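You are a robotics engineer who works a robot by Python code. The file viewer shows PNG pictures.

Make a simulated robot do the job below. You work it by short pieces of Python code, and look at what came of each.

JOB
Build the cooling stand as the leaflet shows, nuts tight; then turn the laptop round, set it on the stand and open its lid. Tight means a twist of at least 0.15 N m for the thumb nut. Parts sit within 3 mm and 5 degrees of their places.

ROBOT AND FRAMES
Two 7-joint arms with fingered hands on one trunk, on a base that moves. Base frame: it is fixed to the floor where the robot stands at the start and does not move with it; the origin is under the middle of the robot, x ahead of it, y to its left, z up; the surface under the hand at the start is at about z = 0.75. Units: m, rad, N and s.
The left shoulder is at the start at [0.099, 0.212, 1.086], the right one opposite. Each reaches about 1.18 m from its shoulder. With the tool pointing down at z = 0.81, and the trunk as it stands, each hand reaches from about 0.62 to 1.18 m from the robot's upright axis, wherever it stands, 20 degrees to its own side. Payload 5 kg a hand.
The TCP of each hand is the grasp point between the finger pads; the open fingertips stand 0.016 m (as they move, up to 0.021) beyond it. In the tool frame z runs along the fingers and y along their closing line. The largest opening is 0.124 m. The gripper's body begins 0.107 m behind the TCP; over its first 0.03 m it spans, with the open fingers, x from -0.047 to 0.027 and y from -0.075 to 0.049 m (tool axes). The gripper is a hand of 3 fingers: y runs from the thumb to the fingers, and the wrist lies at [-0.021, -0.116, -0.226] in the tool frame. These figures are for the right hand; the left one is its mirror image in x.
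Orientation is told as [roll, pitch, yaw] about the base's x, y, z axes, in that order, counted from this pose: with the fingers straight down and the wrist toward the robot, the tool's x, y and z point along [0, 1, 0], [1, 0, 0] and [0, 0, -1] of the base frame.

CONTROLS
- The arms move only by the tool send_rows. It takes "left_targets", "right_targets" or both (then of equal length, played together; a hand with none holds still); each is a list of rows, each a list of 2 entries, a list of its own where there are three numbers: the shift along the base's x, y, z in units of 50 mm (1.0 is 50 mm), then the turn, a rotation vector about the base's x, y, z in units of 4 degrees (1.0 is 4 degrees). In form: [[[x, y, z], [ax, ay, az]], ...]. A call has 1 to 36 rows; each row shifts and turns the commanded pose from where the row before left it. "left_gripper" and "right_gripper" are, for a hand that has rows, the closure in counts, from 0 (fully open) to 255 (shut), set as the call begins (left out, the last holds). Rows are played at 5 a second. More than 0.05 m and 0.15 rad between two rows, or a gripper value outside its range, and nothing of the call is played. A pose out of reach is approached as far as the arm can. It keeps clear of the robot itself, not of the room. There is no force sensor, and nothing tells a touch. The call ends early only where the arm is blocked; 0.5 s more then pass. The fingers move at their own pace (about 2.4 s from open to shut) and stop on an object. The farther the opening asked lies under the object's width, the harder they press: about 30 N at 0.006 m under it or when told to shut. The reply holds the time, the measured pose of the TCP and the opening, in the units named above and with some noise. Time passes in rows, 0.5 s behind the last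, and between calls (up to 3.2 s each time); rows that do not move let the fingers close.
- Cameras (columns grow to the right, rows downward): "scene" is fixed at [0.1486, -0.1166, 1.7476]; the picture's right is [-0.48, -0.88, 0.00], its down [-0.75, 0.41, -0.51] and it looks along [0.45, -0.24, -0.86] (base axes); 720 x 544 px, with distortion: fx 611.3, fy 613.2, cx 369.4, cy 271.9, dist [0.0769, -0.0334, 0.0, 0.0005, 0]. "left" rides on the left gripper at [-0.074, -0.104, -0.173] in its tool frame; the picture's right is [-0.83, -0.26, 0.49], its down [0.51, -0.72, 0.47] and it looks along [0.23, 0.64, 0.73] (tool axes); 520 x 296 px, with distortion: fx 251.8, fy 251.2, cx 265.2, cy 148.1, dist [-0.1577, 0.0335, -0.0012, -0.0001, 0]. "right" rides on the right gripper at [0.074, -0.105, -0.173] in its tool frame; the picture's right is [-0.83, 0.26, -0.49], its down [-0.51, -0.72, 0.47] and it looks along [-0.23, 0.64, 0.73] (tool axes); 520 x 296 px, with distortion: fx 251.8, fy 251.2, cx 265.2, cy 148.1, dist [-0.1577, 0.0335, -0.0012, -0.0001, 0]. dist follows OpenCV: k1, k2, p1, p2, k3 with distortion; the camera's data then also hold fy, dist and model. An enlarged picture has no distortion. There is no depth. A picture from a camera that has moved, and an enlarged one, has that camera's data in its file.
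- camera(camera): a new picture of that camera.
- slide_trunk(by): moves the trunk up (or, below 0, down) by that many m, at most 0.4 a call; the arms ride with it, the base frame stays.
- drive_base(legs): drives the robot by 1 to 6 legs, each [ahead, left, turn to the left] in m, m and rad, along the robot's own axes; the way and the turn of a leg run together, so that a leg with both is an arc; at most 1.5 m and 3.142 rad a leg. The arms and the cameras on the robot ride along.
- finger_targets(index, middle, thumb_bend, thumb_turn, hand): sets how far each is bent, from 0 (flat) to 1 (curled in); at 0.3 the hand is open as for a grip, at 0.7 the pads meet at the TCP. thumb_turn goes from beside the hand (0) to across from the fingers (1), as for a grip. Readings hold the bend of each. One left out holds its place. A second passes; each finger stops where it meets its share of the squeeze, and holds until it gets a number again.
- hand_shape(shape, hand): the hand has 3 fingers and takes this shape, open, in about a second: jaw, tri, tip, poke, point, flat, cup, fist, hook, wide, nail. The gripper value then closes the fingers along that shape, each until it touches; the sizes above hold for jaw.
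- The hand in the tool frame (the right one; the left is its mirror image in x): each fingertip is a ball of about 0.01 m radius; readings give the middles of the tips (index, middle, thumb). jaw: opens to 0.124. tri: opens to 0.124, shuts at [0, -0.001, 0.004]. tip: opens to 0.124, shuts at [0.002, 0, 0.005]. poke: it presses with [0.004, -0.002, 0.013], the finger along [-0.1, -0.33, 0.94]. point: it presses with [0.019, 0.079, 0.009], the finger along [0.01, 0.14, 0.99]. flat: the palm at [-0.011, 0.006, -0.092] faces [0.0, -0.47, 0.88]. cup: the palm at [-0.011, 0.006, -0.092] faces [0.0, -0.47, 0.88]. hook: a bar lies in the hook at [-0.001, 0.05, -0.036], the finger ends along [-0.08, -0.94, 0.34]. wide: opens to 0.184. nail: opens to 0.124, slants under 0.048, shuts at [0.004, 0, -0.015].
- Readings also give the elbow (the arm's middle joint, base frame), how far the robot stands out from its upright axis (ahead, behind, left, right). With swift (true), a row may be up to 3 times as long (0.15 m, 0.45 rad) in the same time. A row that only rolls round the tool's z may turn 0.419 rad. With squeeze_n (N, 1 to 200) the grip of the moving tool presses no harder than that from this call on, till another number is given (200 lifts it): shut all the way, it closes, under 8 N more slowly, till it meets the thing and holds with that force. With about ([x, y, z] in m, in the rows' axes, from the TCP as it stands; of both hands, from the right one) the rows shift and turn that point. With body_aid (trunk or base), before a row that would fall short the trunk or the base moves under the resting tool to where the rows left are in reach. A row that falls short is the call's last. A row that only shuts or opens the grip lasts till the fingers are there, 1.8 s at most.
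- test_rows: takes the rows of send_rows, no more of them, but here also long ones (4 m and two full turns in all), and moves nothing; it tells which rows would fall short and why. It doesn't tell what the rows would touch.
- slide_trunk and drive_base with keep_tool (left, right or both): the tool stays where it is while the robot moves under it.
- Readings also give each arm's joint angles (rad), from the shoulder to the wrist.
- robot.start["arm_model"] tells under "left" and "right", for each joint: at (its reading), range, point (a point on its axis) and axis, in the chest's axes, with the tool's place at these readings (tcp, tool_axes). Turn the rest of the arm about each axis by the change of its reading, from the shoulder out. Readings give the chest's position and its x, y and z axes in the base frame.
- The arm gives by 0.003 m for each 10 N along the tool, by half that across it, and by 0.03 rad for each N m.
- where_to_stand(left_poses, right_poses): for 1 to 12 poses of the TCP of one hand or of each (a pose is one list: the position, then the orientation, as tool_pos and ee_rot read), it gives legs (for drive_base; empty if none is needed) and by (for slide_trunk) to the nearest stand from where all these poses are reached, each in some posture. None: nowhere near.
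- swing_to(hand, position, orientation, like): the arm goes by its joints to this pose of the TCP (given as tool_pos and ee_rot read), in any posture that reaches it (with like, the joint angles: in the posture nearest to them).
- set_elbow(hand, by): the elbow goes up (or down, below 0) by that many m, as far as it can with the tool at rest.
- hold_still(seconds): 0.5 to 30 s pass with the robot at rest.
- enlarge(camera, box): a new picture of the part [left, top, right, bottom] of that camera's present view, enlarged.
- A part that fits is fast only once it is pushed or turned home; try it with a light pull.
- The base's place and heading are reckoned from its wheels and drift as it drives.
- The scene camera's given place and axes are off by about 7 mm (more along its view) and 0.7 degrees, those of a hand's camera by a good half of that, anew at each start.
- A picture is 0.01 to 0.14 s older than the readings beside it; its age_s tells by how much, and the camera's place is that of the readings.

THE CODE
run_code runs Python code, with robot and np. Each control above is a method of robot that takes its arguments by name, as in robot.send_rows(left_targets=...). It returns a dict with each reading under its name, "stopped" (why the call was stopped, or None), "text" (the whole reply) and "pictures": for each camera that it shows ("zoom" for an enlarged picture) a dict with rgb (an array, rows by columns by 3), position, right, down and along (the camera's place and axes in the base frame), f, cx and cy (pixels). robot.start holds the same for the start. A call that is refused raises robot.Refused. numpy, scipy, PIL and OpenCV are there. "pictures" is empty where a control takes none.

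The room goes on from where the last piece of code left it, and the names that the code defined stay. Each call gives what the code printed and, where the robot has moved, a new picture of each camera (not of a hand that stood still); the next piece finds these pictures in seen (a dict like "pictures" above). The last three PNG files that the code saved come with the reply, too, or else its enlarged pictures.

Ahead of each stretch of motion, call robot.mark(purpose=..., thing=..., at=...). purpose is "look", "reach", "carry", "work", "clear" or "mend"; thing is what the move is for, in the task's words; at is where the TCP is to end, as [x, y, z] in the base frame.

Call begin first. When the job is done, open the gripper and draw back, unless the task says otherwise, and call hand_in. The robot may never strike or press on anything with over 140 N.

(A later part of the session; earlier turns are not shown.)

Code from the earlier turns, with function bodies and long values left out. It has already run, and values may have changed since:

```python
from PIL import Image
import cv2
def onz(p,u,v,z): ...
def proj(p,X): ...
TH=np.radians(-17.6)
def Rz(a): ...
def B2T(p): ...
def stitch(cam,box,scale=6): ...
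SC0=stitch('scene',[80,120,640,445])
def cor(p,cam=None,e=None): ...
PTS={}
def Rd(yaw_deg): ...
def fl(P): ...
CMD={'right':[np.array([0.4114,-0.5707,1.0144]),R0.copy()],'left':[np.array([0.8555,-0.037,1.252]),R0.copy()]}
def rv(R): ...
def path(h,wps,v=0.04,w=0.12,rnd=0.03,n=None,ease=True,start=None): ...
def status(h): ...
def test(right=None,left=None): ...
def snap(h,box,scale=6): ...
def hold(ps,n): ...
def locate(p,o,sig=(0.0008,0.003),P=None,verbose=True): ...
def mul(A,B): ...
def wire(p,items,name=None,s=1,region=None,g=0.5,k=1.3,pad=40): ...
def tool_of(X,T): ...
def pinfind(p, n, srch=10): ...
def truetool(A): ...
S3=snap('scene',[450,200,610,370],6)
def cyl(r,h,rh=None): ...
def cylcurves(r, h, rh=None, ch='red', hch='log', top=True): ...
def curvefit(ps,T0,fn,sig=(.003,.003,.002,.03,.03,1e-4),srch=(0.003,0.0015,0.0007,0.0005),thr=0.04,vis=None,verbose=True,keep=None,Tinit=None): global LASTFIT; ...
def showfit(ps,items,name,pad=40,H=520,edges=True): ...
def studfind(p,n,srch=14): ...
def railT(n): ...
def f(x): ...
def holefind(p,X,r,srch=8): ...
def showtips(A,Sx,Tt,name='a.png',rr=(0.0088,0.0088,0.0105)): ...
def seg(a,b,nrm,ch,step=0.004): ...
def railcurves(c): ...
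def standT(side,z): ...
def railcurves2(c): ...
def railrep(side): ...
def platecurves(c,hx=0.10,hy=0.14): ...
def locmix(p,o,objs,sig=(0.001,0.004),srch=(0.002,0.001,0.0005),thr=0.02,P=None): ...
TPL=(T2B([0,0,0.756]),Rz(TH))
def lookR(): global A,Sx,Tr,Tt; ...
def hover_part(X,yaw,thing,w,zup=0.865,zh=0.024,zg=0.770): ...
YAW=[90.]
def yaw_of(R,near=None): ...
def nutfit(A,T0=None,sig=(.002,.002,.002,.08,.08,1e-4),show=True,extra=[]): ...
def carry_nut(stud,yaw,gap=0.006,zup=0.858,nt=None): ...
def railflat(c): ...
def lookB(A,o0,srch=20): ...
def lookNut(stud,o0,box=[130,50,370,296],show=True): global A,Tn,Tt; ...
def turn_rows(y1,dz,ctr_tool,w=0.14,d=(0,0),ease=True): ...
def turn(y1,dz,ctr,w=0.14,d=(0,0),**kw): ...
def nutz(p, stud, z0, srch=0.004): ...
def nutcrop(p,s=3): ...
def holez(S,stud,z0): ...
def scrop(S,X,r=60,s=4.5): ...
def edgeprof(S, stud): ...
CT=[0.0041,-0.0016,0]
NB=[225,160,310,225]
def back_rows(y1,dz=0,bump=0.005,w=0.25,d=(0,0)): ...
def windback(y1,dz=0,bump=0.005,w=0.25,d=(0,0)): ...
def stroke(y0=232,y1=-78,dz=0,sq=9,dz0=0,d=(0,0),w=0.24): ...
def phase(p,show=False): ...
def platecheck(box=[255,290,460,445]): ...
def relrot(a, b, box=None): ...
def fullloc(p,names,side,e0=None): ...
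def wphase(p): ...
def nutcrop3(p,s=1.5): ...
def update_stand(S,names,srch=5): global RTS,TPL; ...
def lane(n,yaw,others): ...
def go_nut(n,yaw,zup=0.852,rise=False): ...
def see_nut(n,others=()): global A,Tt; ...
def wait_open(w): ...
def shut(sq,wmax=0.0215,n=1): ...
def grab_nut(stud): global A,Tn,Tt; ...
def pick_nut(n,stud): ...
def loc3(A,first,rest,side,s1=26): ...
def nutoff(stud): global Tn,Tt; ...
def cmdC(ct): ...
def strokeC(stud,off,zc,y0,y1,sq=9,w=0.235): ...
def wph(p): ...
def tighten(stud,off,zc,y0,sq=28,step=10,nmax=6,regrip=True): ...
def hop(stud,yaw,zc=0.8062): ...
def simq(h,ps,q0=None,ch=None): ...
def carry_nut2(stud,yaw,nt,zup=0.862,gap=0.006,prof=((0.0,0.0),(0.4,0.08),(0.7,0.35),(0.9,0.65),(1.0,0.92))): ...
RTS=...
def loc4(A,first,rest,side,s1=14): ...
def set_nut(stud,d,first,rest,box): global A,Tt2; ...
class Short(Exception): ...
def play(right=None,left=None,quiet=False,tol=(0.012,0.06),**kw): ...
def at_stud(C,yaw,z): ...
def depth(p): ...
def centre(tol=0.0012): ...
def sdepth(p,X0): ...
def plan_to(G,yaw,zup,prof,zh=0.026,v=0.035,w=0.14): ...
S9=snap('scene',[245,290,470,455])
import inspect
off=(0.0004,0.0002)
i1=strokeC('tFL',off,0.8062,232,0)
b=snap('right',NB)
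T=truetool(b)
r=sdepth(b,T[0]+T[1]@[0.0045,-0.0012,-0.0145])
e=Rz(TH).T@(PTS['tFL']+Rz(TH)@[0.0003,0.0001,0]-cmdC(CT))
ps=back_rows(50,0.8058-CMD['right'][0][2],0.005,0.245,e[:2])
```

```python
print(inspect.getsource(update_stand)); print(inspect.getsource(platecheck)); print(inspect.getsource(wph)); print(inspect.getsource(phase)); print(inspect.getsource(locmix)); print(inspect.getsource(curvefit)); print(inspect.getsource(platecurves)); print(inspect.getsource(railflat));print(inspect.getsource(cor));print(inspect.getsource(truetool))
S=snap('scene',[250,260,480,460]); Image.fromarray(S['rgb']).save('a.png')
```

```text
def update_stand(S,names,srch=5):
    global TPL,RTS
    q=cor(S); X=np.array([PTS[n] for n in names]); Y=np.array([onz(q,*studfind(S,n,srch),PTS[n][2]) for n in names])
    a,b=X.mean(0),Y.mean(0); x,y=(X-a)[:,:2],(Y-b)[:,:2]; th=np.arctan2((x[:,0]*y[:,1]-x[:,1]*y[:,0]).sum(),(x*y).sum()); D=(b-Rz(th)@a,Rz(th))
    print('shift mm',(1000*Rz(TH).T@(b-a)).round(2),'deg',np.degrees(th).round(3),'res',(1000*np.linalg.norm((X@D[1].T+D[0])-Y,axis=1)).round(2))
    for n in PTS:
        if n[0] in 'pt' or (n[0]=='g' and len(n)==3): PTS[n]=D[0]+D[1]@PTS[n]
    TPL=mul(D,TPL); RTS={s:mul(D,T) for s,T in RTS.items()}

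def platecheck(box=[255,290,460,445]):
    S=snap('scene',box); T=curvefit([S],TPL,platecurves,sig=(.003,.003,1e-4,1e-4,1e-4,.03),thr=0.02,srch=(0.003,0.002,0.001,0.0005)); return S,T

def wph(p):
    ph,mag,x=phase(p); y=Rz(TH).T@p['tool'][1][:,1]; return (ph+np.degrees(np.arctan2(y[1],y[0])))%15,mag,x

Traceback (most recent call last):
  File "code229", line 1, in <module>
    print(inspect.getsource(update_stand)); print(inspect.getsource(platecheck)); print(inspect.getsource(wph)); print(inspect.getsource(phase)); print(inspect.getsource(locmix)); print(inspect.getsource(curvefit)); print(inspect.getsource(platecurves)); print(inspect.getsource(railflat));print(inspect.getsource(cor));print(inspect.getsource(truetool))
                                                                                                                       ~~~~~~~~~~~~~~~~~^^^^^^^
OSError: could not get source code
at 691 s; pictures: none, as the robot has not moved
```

```python
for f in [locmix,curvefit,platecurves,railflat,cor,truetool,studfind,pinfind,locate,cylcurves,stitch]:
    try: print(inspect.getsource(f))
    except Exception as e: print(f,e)
S=snap('scene',[250,260,480,460]); Image.fromarray(S['rgb']).save('a.png')
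```

```text
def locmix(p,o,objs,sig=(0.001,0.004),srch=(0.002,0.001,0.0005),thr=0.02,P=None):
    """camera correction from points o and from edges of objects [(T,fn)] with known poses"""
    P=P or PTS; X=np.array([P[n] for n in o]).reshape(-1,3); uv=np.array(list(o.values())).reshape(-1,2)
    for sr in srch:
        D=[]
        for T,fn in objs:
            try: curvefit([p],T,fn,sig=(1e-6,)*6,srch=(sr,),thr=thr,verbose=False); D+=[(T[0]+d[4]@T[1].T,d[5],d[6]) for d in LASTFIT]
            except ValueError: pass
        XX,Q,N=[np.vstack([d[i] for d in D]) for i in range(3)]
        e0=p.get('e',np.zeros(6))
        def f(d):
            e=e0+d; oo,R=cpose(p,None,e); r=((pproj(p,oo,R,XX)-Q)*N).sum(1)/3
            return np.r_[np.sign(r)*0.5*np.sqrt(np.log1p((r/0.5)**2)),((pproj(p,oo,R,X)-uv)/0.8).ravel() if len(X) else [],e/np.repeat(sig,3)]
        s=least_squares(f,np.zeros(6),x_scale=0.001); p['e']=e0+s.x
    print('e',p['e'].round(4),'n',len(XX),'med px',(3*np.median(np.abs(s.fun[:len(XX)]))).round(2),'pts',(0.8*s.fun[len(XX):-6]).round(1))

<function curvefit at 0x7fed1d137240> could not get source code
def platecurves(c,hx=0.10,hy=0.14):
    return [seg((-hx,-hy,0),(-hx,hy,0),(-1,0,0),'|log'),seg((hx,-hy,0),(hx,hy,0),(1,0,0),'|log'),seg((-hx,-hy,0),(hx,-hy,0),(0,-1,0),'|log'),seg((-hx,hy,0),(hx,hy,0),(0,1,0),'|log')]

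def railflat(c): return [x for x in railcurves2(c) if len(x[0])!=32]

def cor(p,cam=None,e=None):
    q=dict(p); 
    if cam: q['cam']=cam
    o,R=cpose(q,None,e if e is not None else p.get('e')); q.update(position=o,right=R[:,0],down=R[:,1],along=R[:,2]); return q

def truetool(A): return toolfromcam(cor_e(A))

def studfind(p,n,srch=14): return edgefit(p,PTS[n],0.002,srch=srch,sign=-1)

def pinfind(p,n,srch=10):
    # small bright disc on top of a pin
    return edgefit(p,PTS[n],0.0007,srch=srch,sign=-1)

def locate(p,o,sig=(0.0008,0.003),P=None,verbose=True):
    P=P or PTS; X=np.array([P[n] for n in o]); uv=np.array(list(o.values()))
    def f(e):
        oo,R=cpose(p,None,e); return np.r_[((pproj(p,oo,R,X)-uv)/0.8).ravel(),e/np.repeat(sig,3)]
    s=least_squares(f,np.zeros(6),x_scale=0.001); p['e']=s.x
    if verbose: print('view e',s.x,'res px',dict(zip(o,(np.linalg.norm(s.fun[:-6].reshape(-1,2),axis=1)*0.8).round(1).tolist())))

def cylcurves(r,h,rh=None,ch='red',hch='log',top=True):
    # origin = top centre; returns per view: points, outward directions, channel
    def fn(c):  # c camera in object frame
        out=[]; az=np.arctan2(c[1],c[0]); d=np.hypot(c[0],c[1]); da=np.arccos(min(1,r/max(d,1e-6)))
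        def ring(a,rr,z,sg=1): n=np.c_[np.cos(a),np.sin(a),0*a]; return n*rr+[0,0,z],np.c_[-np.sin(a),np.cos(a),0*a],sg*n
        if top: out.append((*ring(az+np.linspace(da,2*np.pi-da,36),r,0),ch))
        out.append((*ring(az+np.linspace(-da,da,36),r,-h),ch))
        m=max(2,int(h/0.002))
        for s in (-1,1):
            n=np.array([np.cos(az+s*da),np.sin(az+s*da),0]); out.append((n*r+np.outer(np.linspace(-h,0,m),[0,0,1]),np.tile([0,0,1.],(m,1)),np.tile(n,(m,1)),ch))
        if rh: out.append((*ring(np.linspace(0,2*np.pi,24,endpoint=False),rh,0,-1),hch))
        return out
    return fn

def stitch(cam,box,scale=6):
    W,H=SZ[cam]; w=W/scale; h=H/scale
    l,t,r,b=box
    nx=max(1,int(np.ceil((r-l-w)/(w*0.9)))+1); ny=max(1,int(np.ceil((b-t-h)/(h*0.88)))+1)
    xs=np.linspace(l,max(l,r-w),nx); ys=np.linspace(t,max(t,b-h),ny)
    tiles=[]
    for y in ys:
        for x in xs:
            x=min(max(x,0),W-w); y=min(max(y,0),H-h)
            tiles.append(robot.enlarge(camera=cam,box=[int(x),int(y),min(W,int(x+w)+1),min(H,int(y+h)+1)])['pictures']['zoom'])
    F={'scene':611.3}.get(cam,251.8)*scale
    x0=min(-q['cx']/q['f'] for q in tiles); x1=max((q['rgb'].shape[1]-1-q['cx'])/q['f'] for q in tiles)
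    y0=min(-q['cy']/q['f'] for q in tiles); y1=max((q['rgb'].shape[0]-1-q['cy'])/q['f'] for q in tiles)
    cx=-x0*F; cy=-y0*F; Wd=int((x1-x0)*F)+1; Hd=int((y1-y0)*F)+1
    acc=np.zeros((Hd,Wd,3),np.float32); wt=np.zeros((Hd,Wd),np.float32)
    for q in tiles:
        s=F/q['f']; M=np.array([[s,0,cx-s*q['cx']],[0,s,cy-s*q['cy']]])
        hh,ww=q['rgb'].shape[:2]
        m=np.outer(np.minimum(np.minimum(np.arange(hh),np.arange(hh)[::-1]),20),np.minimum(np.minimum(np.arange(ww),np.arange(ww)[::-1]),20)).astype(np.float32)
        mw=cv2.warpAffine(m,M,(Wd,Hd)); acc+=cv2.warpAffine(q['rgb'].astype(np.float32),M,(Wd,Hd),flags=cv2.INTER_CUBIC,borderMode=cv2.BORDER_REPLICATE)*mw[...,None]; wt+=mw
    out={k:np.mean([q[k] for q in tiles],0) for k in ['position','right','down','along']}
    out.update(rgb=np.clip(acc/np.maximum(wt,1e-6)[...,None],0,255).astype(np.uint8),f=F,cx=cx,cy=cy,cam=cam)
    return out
at 691 s; pictures: a.png
```

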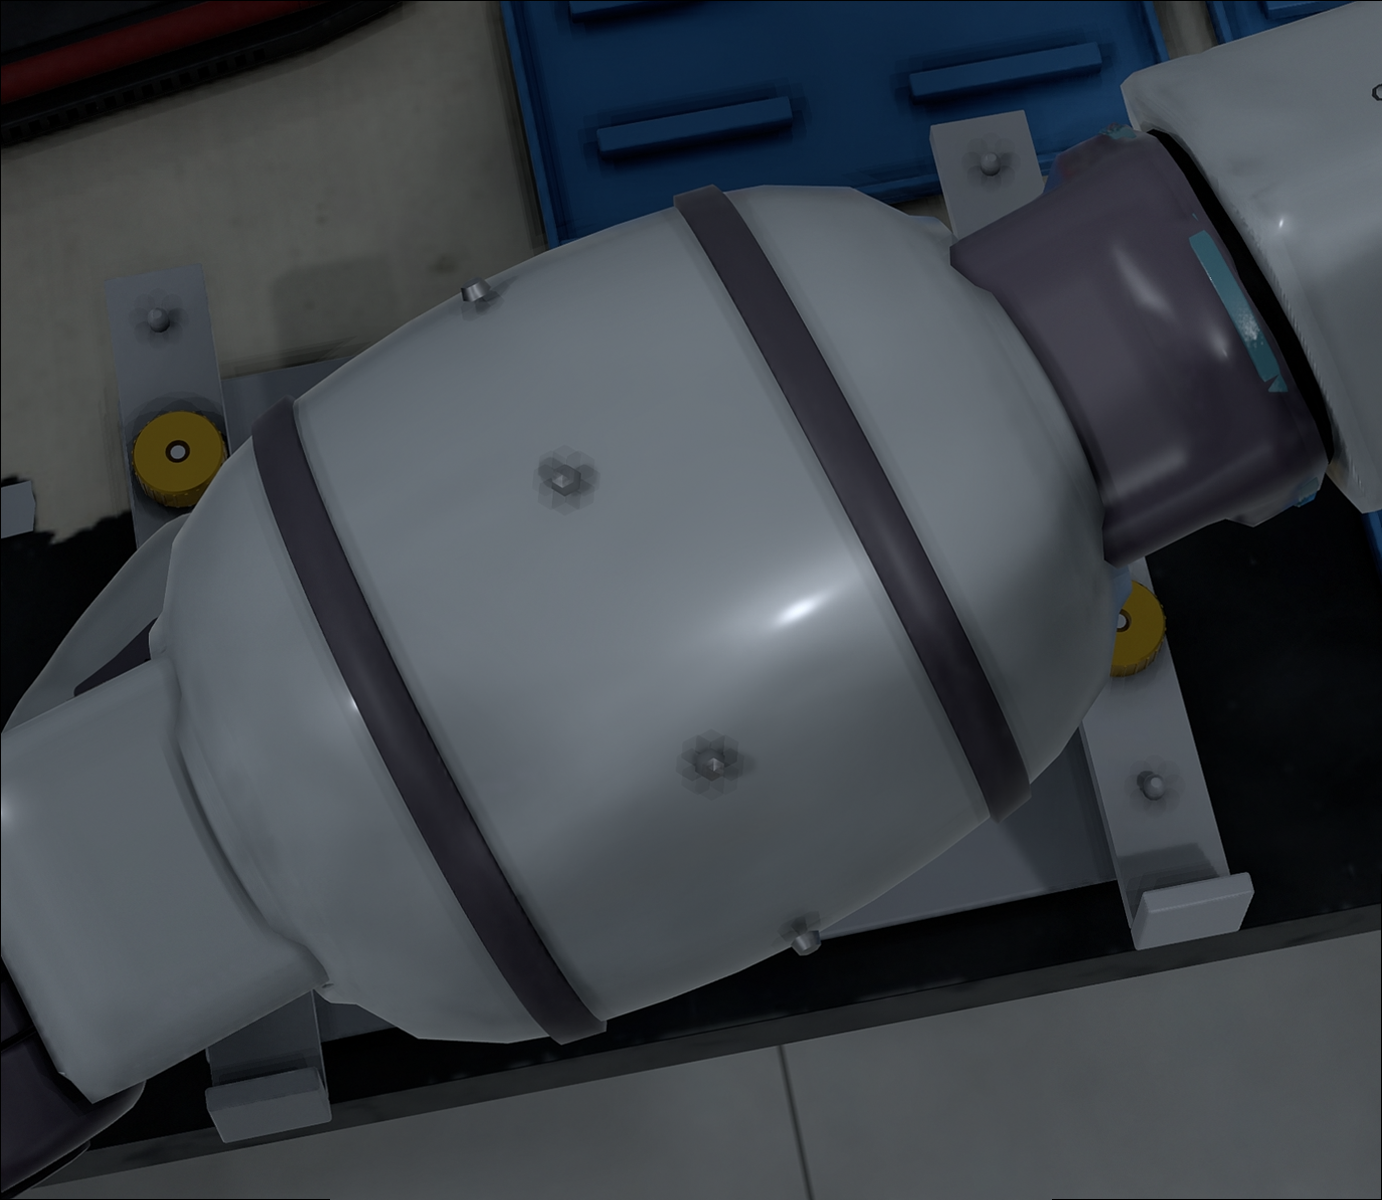

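```python
q=cor(S)
obs={'tBL':(178,452),'tFR':(1121,622),'gBL':(156,317),'gBR':(989,161),'gFR':(1155,784)}
for n,uv in obs.items(): print(n,B2T(PTS[n]),(1000*Rz(TH).T@(onz(q,*uv,PTS[n][2])-PTS[n])).round(1))
def move_stand(X,Y):
    global TPL,RTS
    a,b=X.mean(0),Y.mean(0); x,y=(X-a)[:,:2],(Y-b)[:,:2]; th=np.arctan2((x[:,0]*y[:,1]-x[:,1]*y[:,0]).sum(),(x*y).sum()); D=(b-Rz(th)@a,Rz(th))
    print('shift mm',(1000*Rz(TH).T@(b-a)).round(2),'deg',np.degrees(th).round(3),'res',(1000*np.linalg.norm((X@D[1].T+D[0])-Y,axis=1)).round(2))
    for n in PTS:
        if n[0] in 'pt' or (n[0]=='g' and len(n)==3): PTS[n]=D[0]+D[1]@PTS[n]
    TPL=mul(D,TPL); RTS={s:mul(D,T) for s,T in RTS.items()}
move_stand(np.array([PTS[n] for n in obs]),np.array([onz(q,*uv,PTS[n][2]) for n,uv in obs.items()]))
print('plate',B2T(TPL[0]),np.degrees(rv(Rz(TH).T@TPL[1])))
print('cmd centre - stud',(1000*(Rz(TH).T@(cmdC(CT)-PTS['tFL']))).round(1))
b=snap('right',NB); print(wph(b)); Image.fromarray(nutcrop(b,2.5)).save('a.png')
```

```text
tBL [0.0504 0.1196 0.8205] [-5.3 -2.5  0. ]
tFR [-0.0511 -0.12    0.8205] [-0.7 -5.   0. ]
gBL [0.0954 0.12   0.8171] [-6.4 -1.3  0. ]
gBR [ 0.0946 -0.1202  0.8171] [-1.2 -2.1  0. ]
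gFR [-0.0954 -0.119   0.8171] [-0.6 -4.5  0. ]
shift mm [-2.84 -3.06  0.  ] deg 1.132 res [0.42 0.63 0.76 0.57 0.86]
plate [-0.004  -0.0036  0.756 ] [0.     0.     0.7506]
cmd centre - stud [ -1.5   4.2 -14.7]
(np.float64(3.9689486873901174), np.float64(3.43), array([  3.4,  -0.1, -14.6]))
at 691 s; pictures: a.png
```

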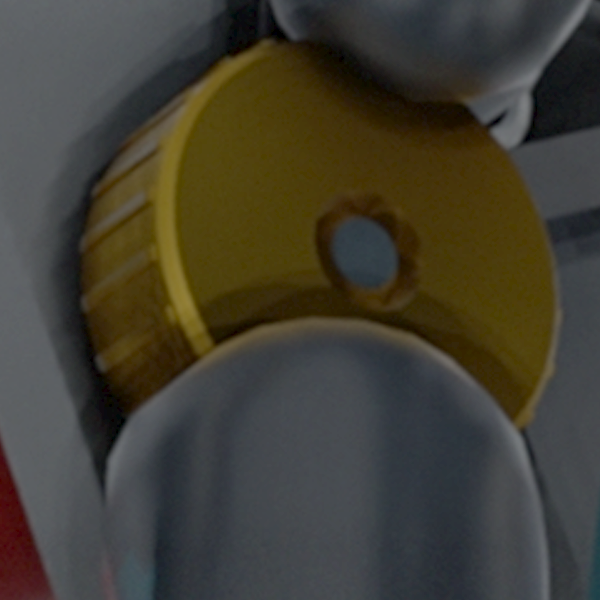

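```python
robot.mark(purpose='mend',thing='thumb nut',at=[float(x) for x in PTS['tFL']-[0,0,0.0145]])
e=Rz(TH).T@(PTS['tFL']+Rz(TH)@[0.0003,0.0003,0]-cmdC(CT))
wait_open(0.036); ps=back_rows(-12,0.8058-CMD['right'][0][2],0.003,0.245,e[:2]); play(ps); YAW[0]=-12
a=snap('right',NB); print(wph(a)); Image.fromarray(nutcrop(a,2.5)).save('a.png')
```

```text
right t 693.4 T [-0.0571  0.1105  0.8065] err mm [-2.8 -1.3  0.7] mrad [  2.2   0.5 -15.5] w 0.0361 q [1.367, 0.82, -1.878, 2.236, 0.342, -1.646, 2.152] chest [0.0153, -0.0001, 1.3476]
(np.float64(3.0136270741565436), np.float64(2.17), array([  5. ,   0.3, -14.6]))
at 693 s; pictures: scene, right, a.png
```

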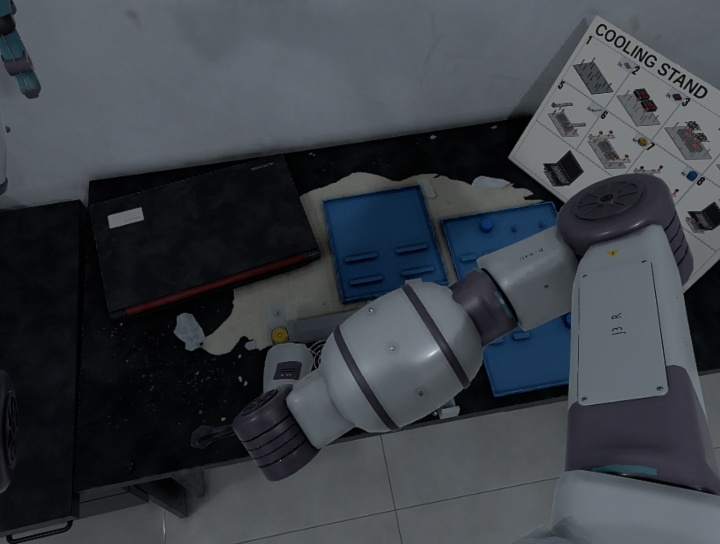

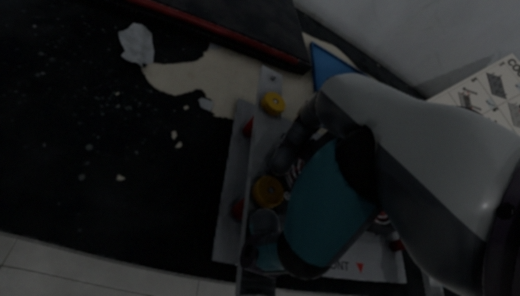

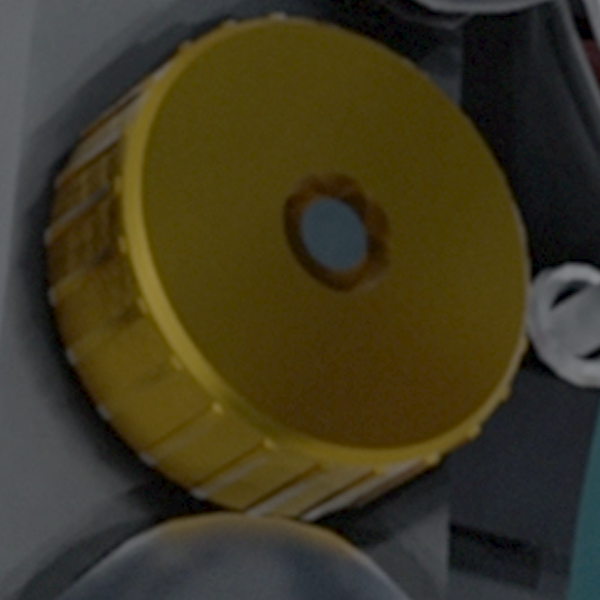

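```python
robot.mark(purpose='work',thing='thumb nut',at=[float(x) for x in PTS['tFL']-[0,0,0.0145]])
play([(CMD['right'][0]+CMD['right'][1]@[0.0009,0.002,0],CMD['right'][1])],quiet=True,right_gripper=255,squeeze_n=28)
shut(28); print(tighten('tFL',None,None,None,regrip=False,nmax=5))
```

```text
shut t 694.8 w 0.0167 [[0.0047, 0.0174, -0.0141], [-0.0118, -0.0046, -0.057], [0.0034, -0.0211, -0.0157]]
start (np.float64(0.6136270741565504), np.float64(1.46), array([  2.5,  -2.3, -14.5]))
-22 nut moved -0.2 mag 2.6 in tool [  3.   -2.9 -14.5] x index/thumb 0.0065 0.0017 w 0.0138 zerr 1.3
-32 nut moved 0.2 mag 2.54 in tool [  3.2  -2.9 -14.5] x index/thumb 0.0065 -0.0007 w 0.0132 zerr 1.1
(True, np.float64(-0.004843406525846916))
at 697 s; pictures: scene, right, a.png
```

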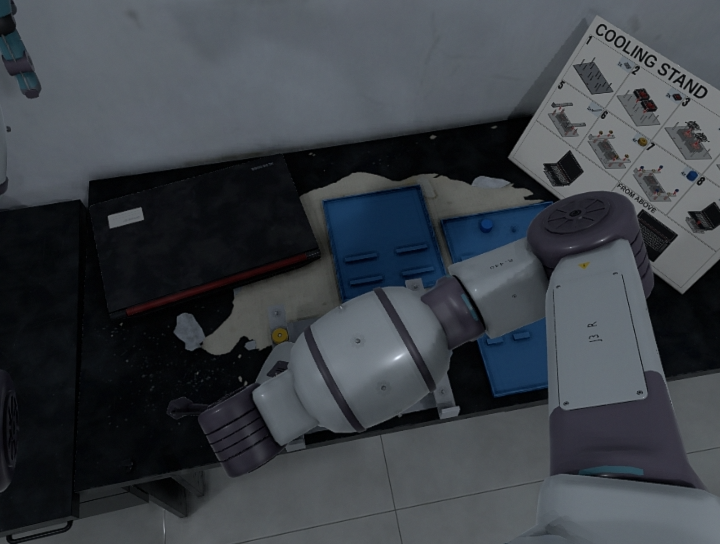

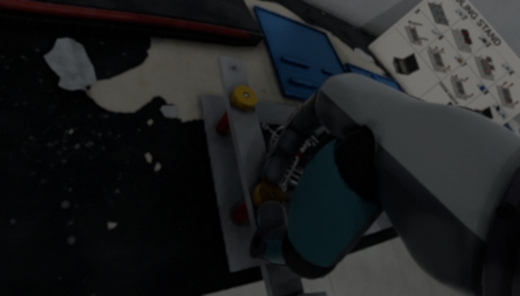

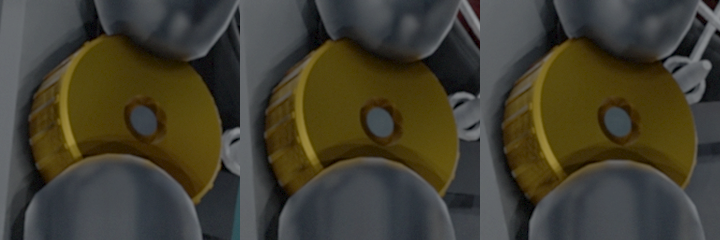

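```python
print(tighten('tFL',None,None,None,regrip=False,nmax=1,step=12))
```

```text
start (np.float64(0.41847048068239445), np.float64(2.57), array([  3.2,  -3. , -14.5]))
-44 nut moved 0.5 mag 3.82 in tool [  3.3  -3.7 -14.7] x index/thumb 0.005 -0.0006 w 0.0115 zerr 1.5
(False, np.float64(0.47374746164263115))
at 698 s; pictures: scene, right, a.png
```

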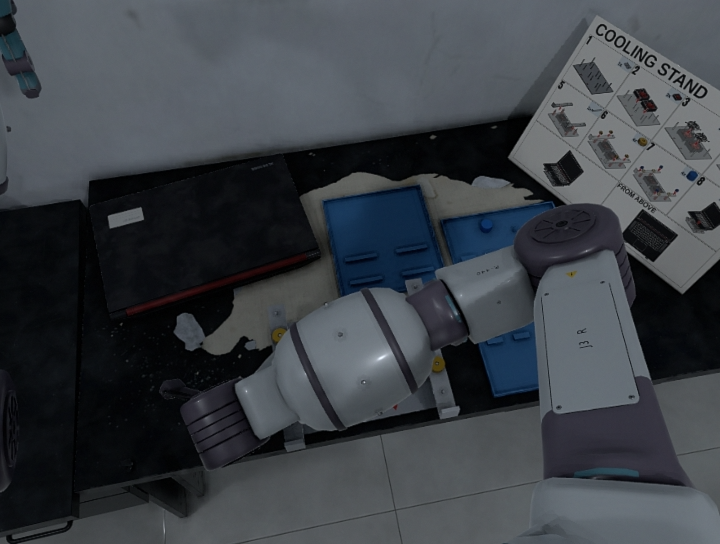

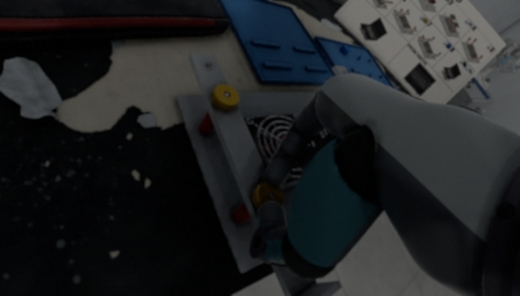

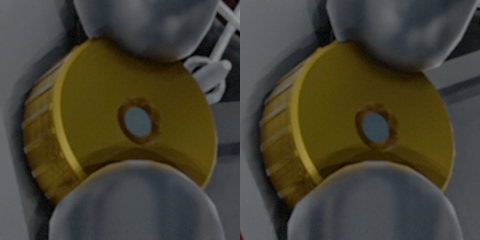

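```python
ims=[]
for n in ['c1','c2','c3','c4']:
    for S_ in (S9,S3,SC0):
        uv=proj(cor(S_),PTS[n]); H_,W_=S_['rgb'].shape[:2]
        if 70<uv[0]<W_-70 and 70<uv[1]<H_-70:
            r=S_['f']*0.028/1.1; im=S_['rgb'][int(uv[1]-r):int(uv[1]+r),int(uv[0]-r):int(uv[0]+r)]
            ims.append(cv2.resize(np.clip(im.astype(float)*1.8,0,255).astype(np.uint8),(340,340),interpolation=cv2.INTER_CUBIC)); break
Image.fromarray(np.hstack(ims)).save('a.png')
G=np.r_[PTS['c4'][:2],0.7506]-Rd(115)@[0.004,-0.0018,0]
for prof in [((0,0),(0.15,0.3),(0.35,0.65),(0.65,0.9),(1,1)),((0,0),(0.05,0.4),(0.2,0.75),(0.6,0.95),(1,1))]:
    ps=plan_to(G,115,0.865,prof); Q=simq('right',ps); print(len(ps),test(ps)[:60],'max q6',Q[:,5].max().round(2),'max step',np.abs(np.diff(Q,axis=0)).max(0).round(2),Q[-1].round(2))
```

```text
29 every row is in reach
right fingertips at the last pose, as  max q6 -0.42 max step [0.06 0.07 0.05 0.08 0.39 0.15 0.5 ] [ 1.68  1.44 -2.21  1.37  2.45 -1.11 -2.26]
31 every row is in reach
right fingertips at the last pose, as  max q6 -0.32 max step [0.15 0.07 0.17 0.08 0.38 0.15 0.5 ] [ 1.92  1.4  -2.51  1.37  2.53 -1.07 -2.31]
at 698 s; pictures: scene, a.png
```

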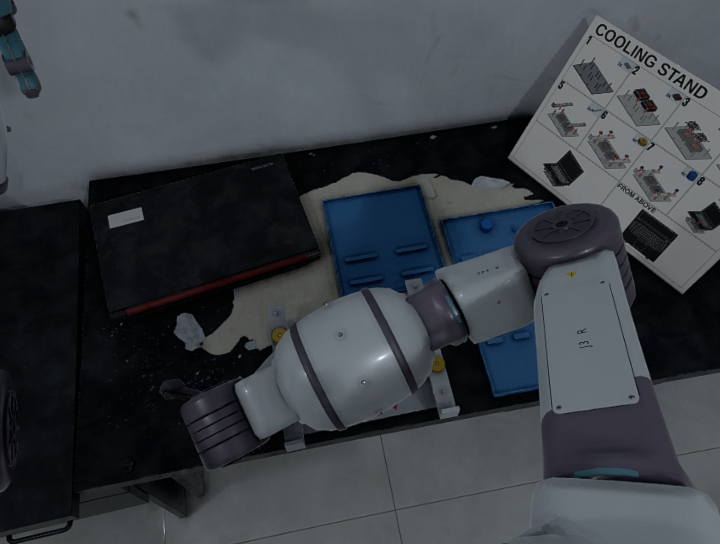

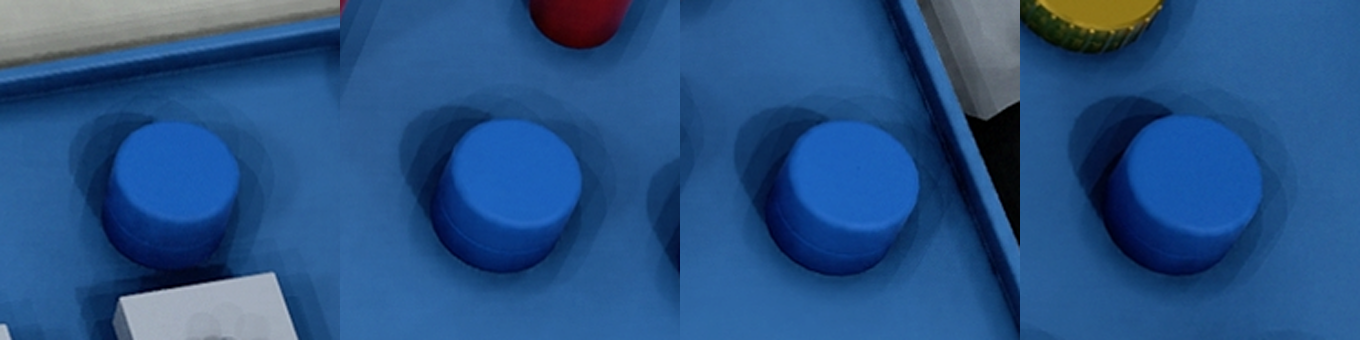

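```python
robot.mark(purpose='clear',thing='thumb nut',at=fl(CMD['right'][0]+[0,0,0.045]))
wait_open(0.034)
ps=plan_to(G,115,0.865,((0,0),(0.15,0.3),(0.35,0.65),(0.65,0.9),(1,1)),zh=0.028)
robot.mark(purpose='reach',thing='cap',at=fl(G))
play(hold(ps,1)); YAW[0]=115
A=snap('right',[120,80,360,296]); S=snap('scene',[250,260,480,460])
Image.fromarray(A['rgb']).save('a.png'); Image.fromarray(S['rgb']).save('b.png')
```

```text
right t 705.6 T [ 0.0041 -0.3822  0.7787] err mm [-2.8 -0.5  0.1] mrad [  0.   0. -19.] w 0.0338 q [1.587, 1.454, -2.1, 1.375, 2.431, -1.11, -2.239] chest [0.0155, 0.0001, 1.3475]
at 706 s; pictures: scene, right, a.png, b.png
```

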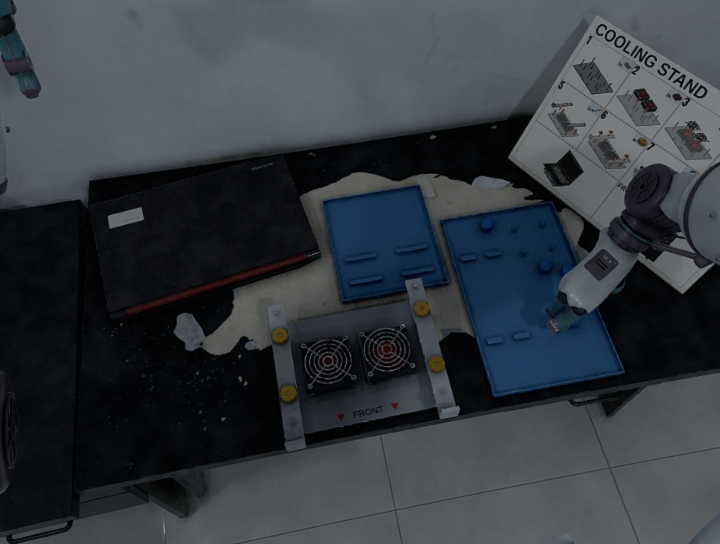

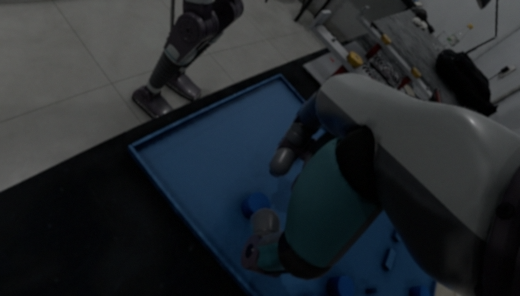

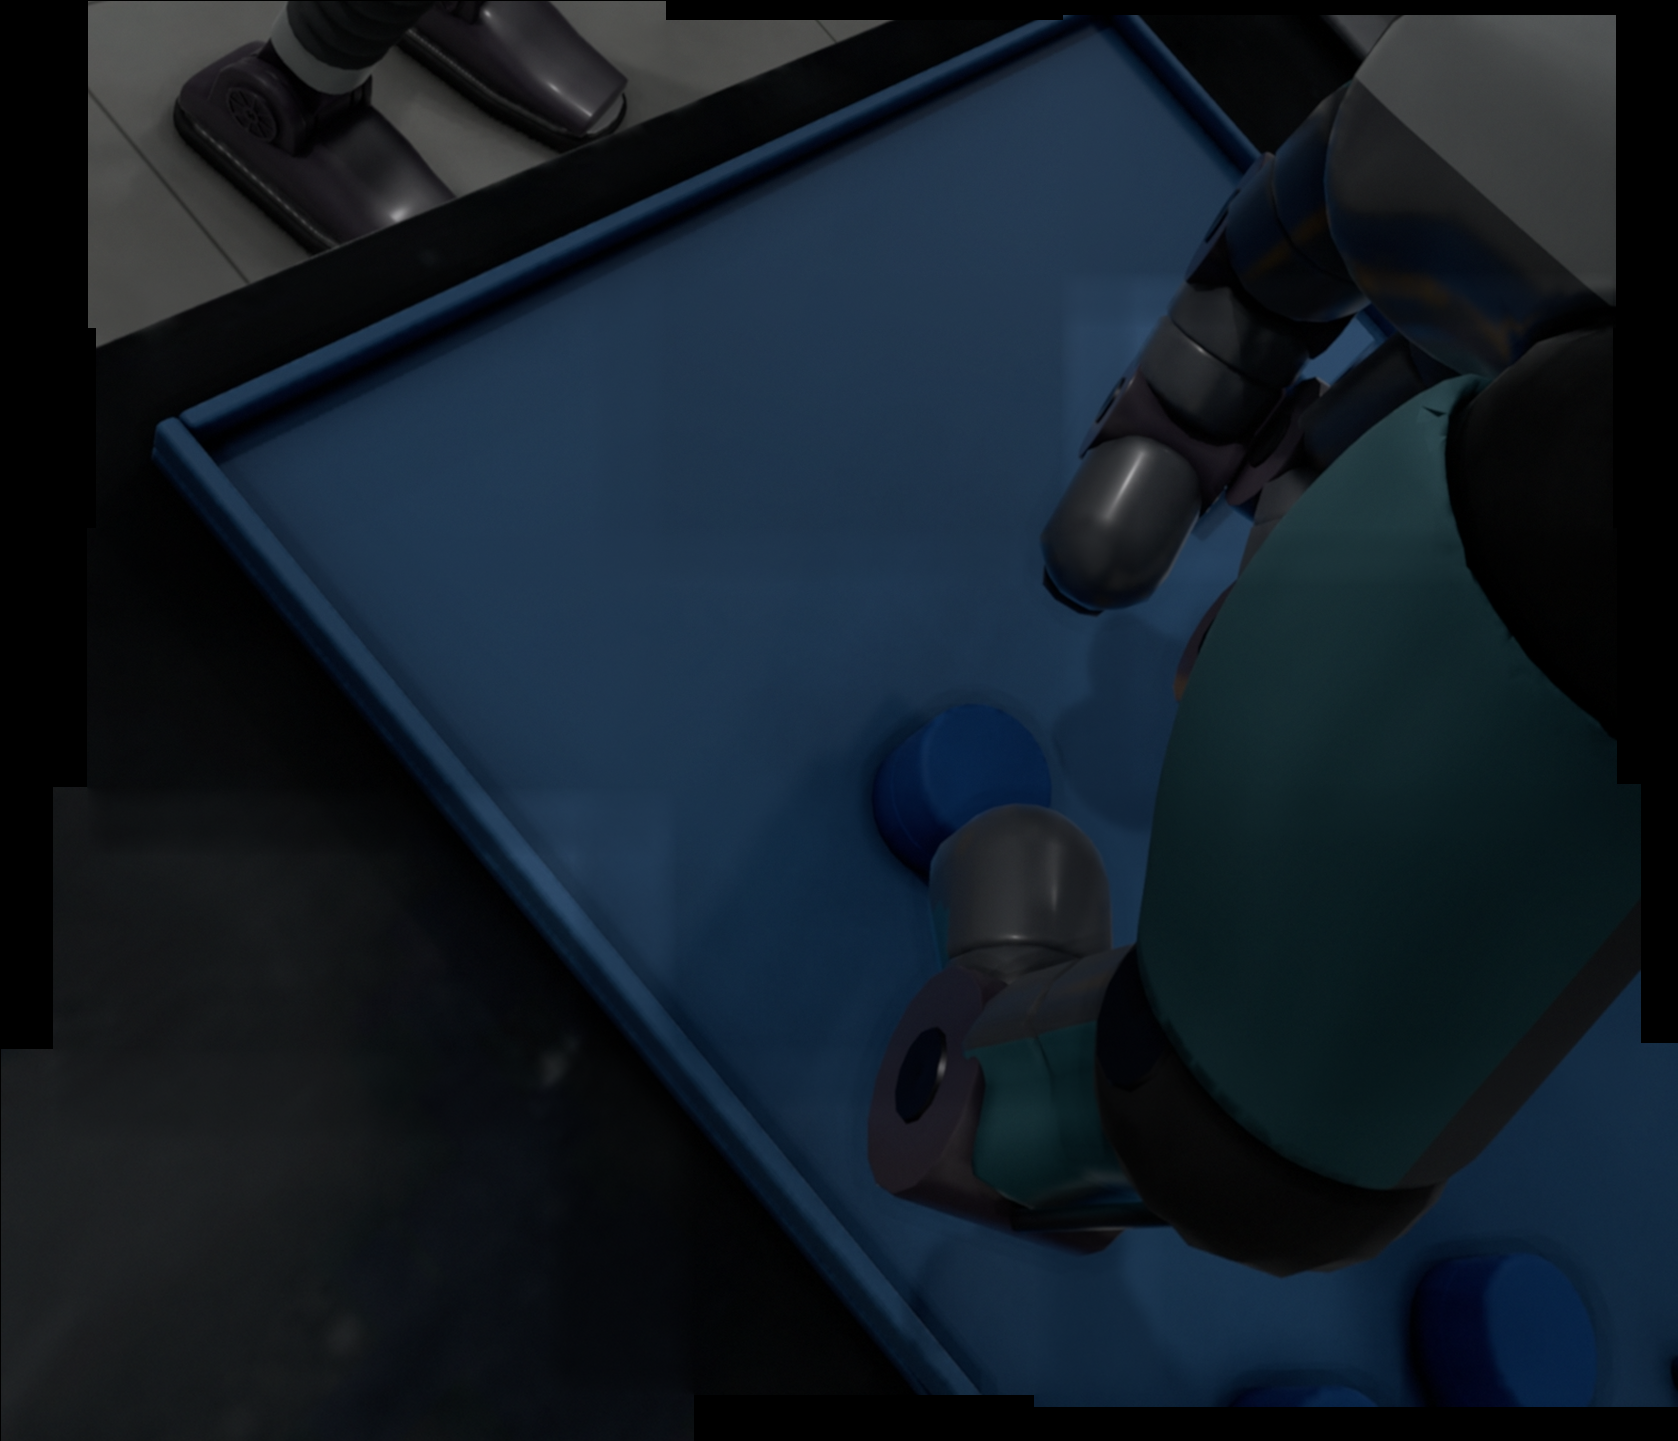

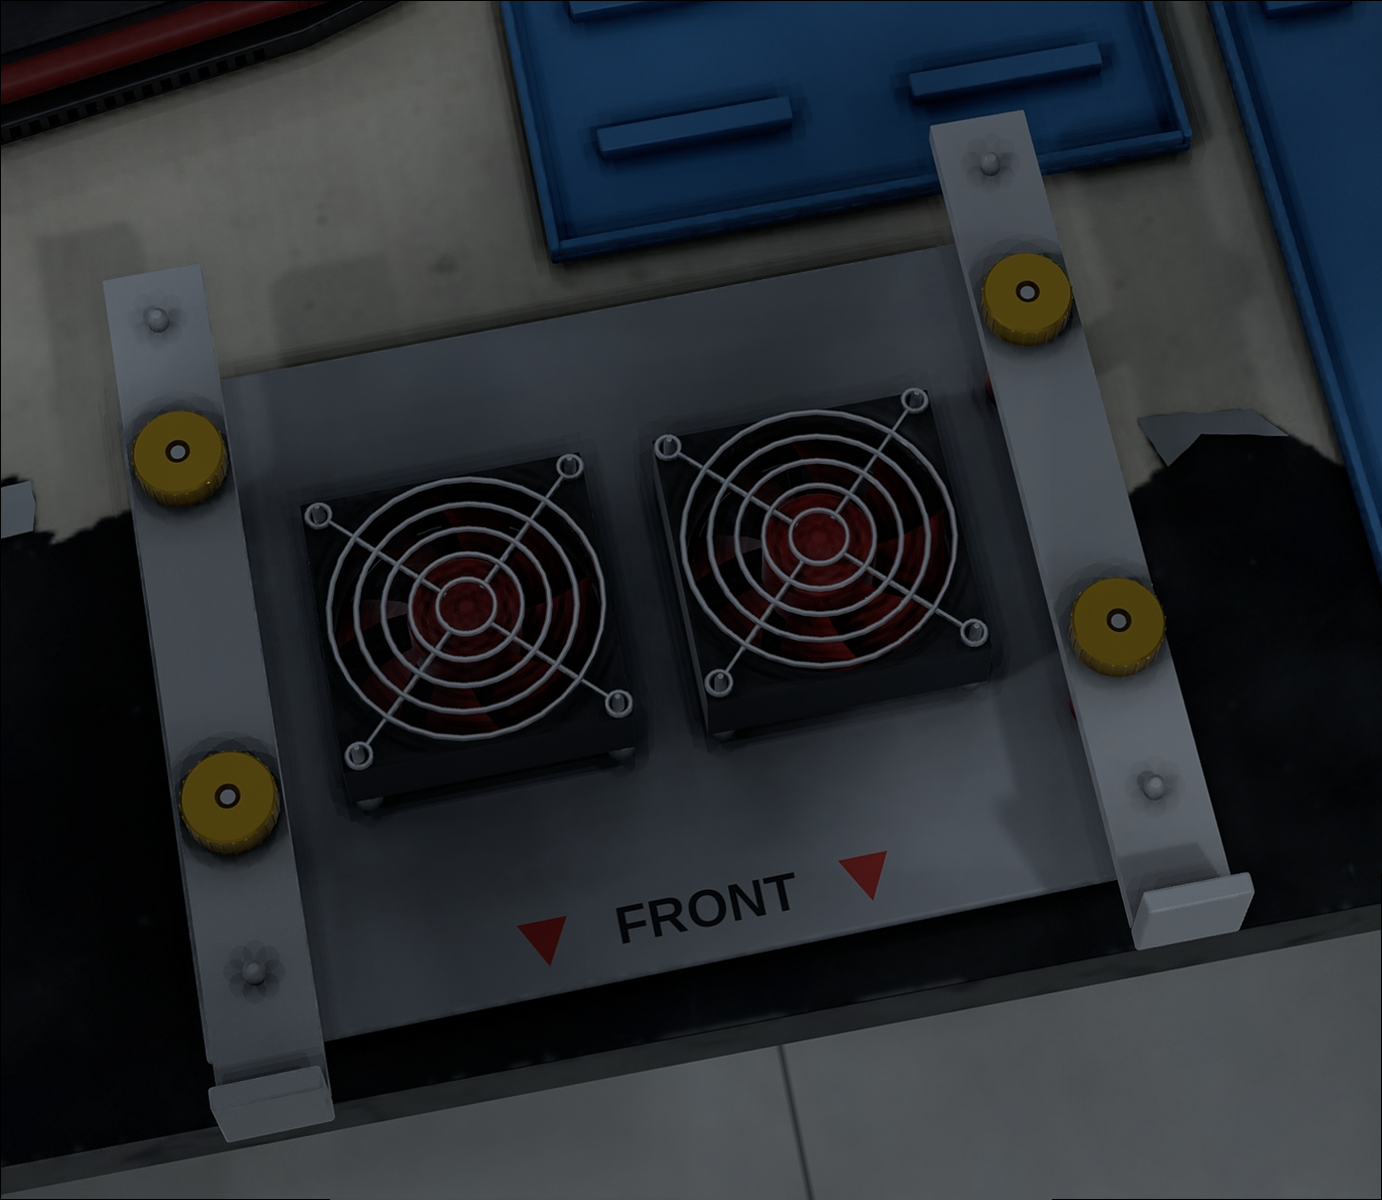

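```python
update_stand(S,['tBL','tFL','tBR','tFR'],srch=7)
print('plate',B2T(TPL[0]),np.degrees(rv(Rz(TH).T@TPL[1])))
for s in 'LR':
    RTS[s]=curvefit([S],RTS[s],railflat,sig=(.001,.001,1e-5,1e-5,1e-5,.01),thr=0.02,srch=(0.0015,0.001,0.0005))
    print(s,'in plate',(1000*tool_of(RTS[s][0],TPL)).round(2),np.degrees(rv(TPL[1].T@RTS[s][1])).round(2))
    for k,x in (('B',0.095),('F',-0.095)):
        X=RTS[s][0]+RTS[s][1]@[x,0,0.0065]; print('g'+k+s,(1000*Rz(TH).T@(X-PTS['g'+k+s])).round(2)); PTS['g'+k+s]=X
ims=[]
for n in ['gBL','gFL','gBR','gFR']:
    c=proj(cor(S),PTS[n]); T=(PTS[n]-[0,0,0.0015],np.eye(3))
    ims.append(cv2.resize(wire(S,[(T,cyl(0.003,0.005,0.0015),(0,255,0))],None,s=4,region=[int(c[0])-40,int(c[1])-40,int(c[0])+40,int(c[1])+40]),(320,320)))
Image.fromarray(np.hstack(ims)).save('b.png')
for n in ['tBL','tFL','tBR','tFR']: print(n,sdepth(S,PTS[n]+[0,0,0.0003])[:3])
CAP=cylcurves(0.011,0.0145,None,'blue')
Tc=curvefit([A],(PTS['c4'],Rz(TH)),CAP,sig=(.003,.003,1e-4,1e-4,1e-4,1e-4),srch=(0.003,0.002,0.001,0.0005),thr=0.03)
showfit([A],[(Tc,cyl(0.011,0.0145,0.003),(0,255,0))],'a.png',pad=70)
Tt=truetool(A); print('cap in tool',(1000*tool_of(Tc[0],Tt)).round(1))
```

```text
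shift mm [0.67 0.08 0.  ] deg 0.079 res [0.06 0.08 0.11 0.11]
plate [-0.0033 -0.0035  0.756 ] [0.     0.     0.8297]
fit T [-0.0048  0.1168  0.8106] rot deg [-0.   -0.    1.08] n [131] med res px 0.81
L in plate [  0.19 120.29  54.61] [-0.   -0.    0.25]
gBL [-0.02 -0.05 -0.  ]
gFL [-0.02  0.08 -0.  ]
fit T [-0.0003 -0.1236  0.8106] rot deg [-0.  -0.   0.3] n [113] med res px 0.42
R in plate [   1.29 -120.12   54.62] [-0.   -0.   -0.53]
gBR [ 0.3  -1.58  0.02]
gFR [0.28 0.31 0.02]
tBL (np.float64(0.41), 60, 60)
tFL (np.float64(0.59), 60, 60)
tBR (np.float64(0.35), 60, 60)
tFR (np.float64(0.43), 60, 60)
fit T [ 0.0042 -0.3861  0.7686] rot deg [0. 0. 0.] n [47] med res px 0.27
cap in tool [ 1.4 -2.2  9.6]
at 706 s; pictures: b.png, a.png
```

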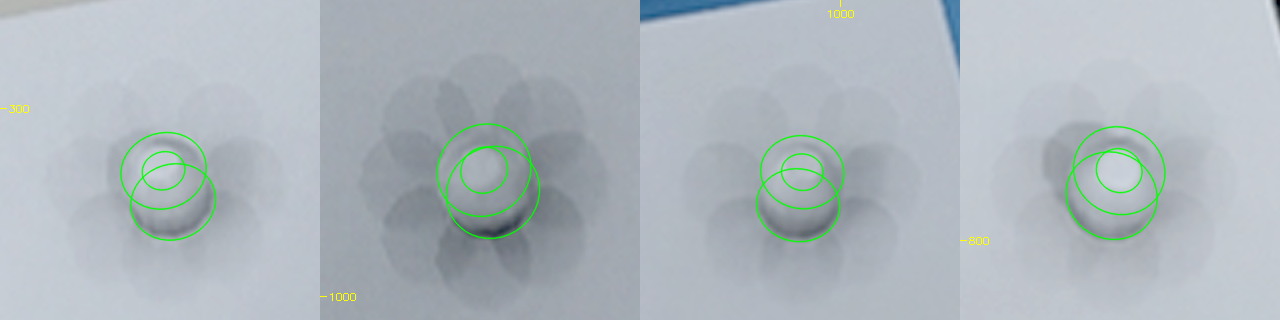

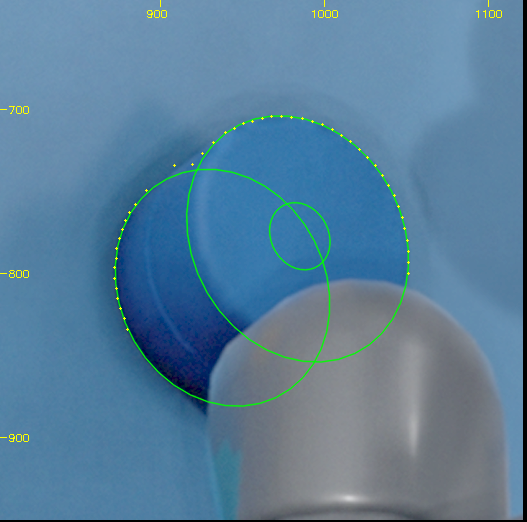

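```python
CAPT=np.array([0.004,-0.0018,-0.018])
def capfit(A,X,sig=(.003,.003,1e-4,1e-4,1e-4,1e-4),name='a.png'):
    Tc=curvefit([A],(X,Rz(TH)),CAP,sig=sig,srch=(0.003,0.002,0.001,0.0005),thr=0.03); n=sum(len(d[4]) for d in LASTFIT)
    showfit([A],[(Tc,cyl(0.011,0.0145,0.003),(0,255,0))],name,pad=70)
    Tt=truetool(A); ct=tool_of(Tc[0],Tt); print('cap in tool',(1000*ct).round(1),'axis in tool deg',np.degrees(Tt[1].T@Tc[1][:,2])[:2].round(1)); return Tc,ct,n
def take_cap(ct,sq=8):
    e=CMD['right'][1]@(ct-CAPT); P,R=CMD['right']; assert np.linalg.norm(e[:2])<0.006
    play(path('right',[(P+e*[1,1,0.35],R),(P+e,R)],v=0.008,rnd=0.002),quiet=True); status('right')
    shut(sq,wmax=0.019)
take_cap(tool_of(Tc[0],Tt))
A=snap('right',[205,140,310,235]); Tt=truetool(A); Tc,ct,n=capfit(A,Tt[0]+Tt[1]@CAPT,sig=(.002,.002,.0005,.03,.03,1e-4))
```

```text
right t 707.1 T [ 0.0063 -0.3813  0.751 ] err mm [-3.2 -0.4  0. ] mrad [  0.   0. -19.] w 0.0338 q [1.525, 1.405, -2.098, 1.321, 2.484, -1.08, -2.29] chest [0.0157, 0.0001, 1.3475]
shut t 708.8 w 0.0148 [[0.0057, 0.0151, -0.014], [-0.012, -0.0052, -0.0645], [0.002, -0.0212, -0.0174]]
fit T [ 0.0048 -0.3861  0.7693] rot deg [0.25 0.28 0.  ] n [41] med res px 0.88
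cap in tool [  4.1  -2.6 -18.2] axis in tool deg [-0.1 -0.3]
at 709 s; pictures: scene, right, a.png
```

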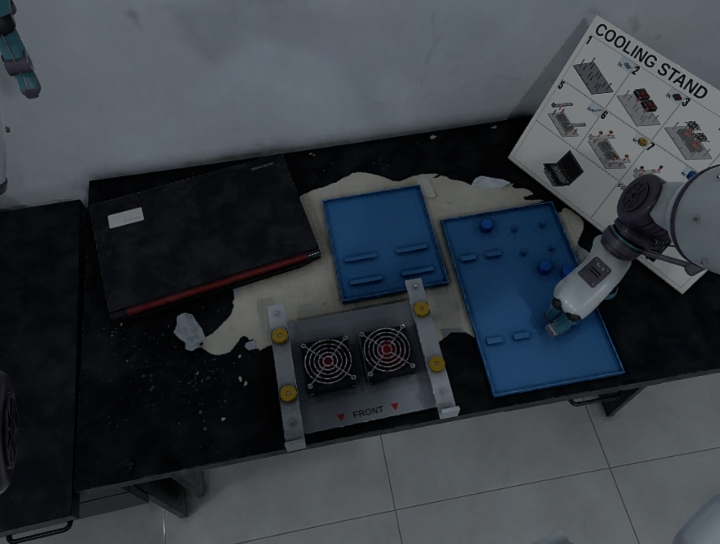

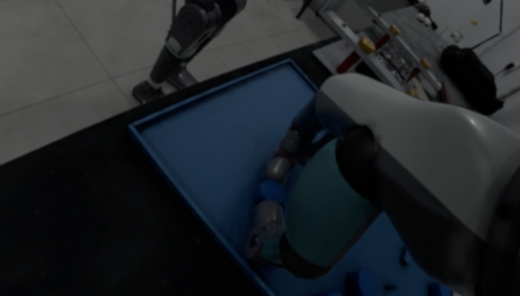

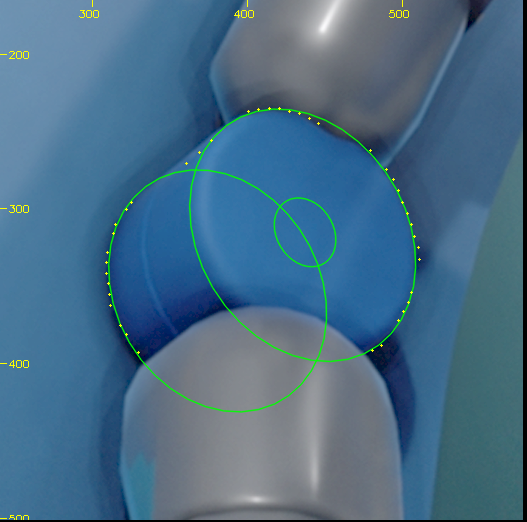

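```python
def carry_cap(peg,yaw,ct,zup=0.852,gap=0.008,prof=((0,0),(0.5,0.3),(1,1))):
    P0,Rn=CMD['right']; y0=yaw_of(Rn); Rw=Rd(yaw)
    G=PTS[peg]+[0,0,0.0145+gap]-Rw@ct+Rz(TH)@[0.0005,0.0008,0]
    d=(G-P0)*[1,1,0]; d/=np.linalg.norm(d); a=np.r_[(P0+0.05*d)[:2],zup-0.012]; b=np.r_[G[:2],zup-0.004]-0.015*d
    p1=[(P0+[0,0,z],Rn) for z in (0.004,0.012,0.024)]
    wp=[(P0+[0,0,0.05]+0.008*d,Rn)]+[(a+(b-a)*s+[0,0,0.01*(0<s<1)],Rd(y0+(yaw-y0)*r)) for s,r in prof]+[(G+[0,0,0.01],Rw),(G,Rw)]
    ps=p1+path('right',wp,v=0.035,w=0.14,rnd=0.012,start=p1[-1]); Q=simq('right',ps)
    t=test(ps); print(len(ps),t[:24],'max q6',Q[:,5].max().round(2),'max step',np.abs(np.diff(Q,axis=0)).max().round(2)); assert t.startswith('every')
    robot.mark(purpose='carry',thing='cap',at=fl(G-[0,0,gap+0.0065])); return ps
ps=carry_cap('gFR',100,ct)
play(hold(ps,1)); YAW[0]=100
A=snap('right',[150,20,440,296]); Image.fromarray(A['rgb']).save('a.png')
for k in PTS:
    uv=proj(A,PTS[k])
    if 0<uv[0]<A['rgb'].shape[1] and 0<uv[1]<A['rgb'].shape[0] and k[0] in 'ptg': print(k,np.round(uv))
```

```text
15 every row is in reach
ri max q6 -0.61 max step 0.13
right t 712.4 T [-0.0946 -0.1209  0.8213] err mm [-3.5 -0.9 -0.1] mrad [ -4.6   3.3 -17.2] w 0.0141 q [1.478, 1.508, -1.93, 2.065, 1.936, -0.611, -1.299] chest [0.0152, 0.0002, 1.3475]
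g1BL [1871. 1663.]
g1FL [1663. 1484.]
g1FR [1646. 1787.]
p1BL [1474.  867.]
p1BR [1447. 1077.]
p1FL [1262.  690.]
p1FR [1202.  881.]
p2BL [1434. 1179.]
p2BR [1393. 1498.]
p2FL [1173.  973.]
p2FR [1082. 1267.]
tBL [1593.  777.]
tBR [1543. 1737.]
tFL [1304.  530.]
tFR [1038. 1369.]
gBL [1704.  887.]
gFL [1158.  422.]
gBR [1735. 1898.]
gFR [ 785. 1193.]
at 712 s; pictures: scene, right
```

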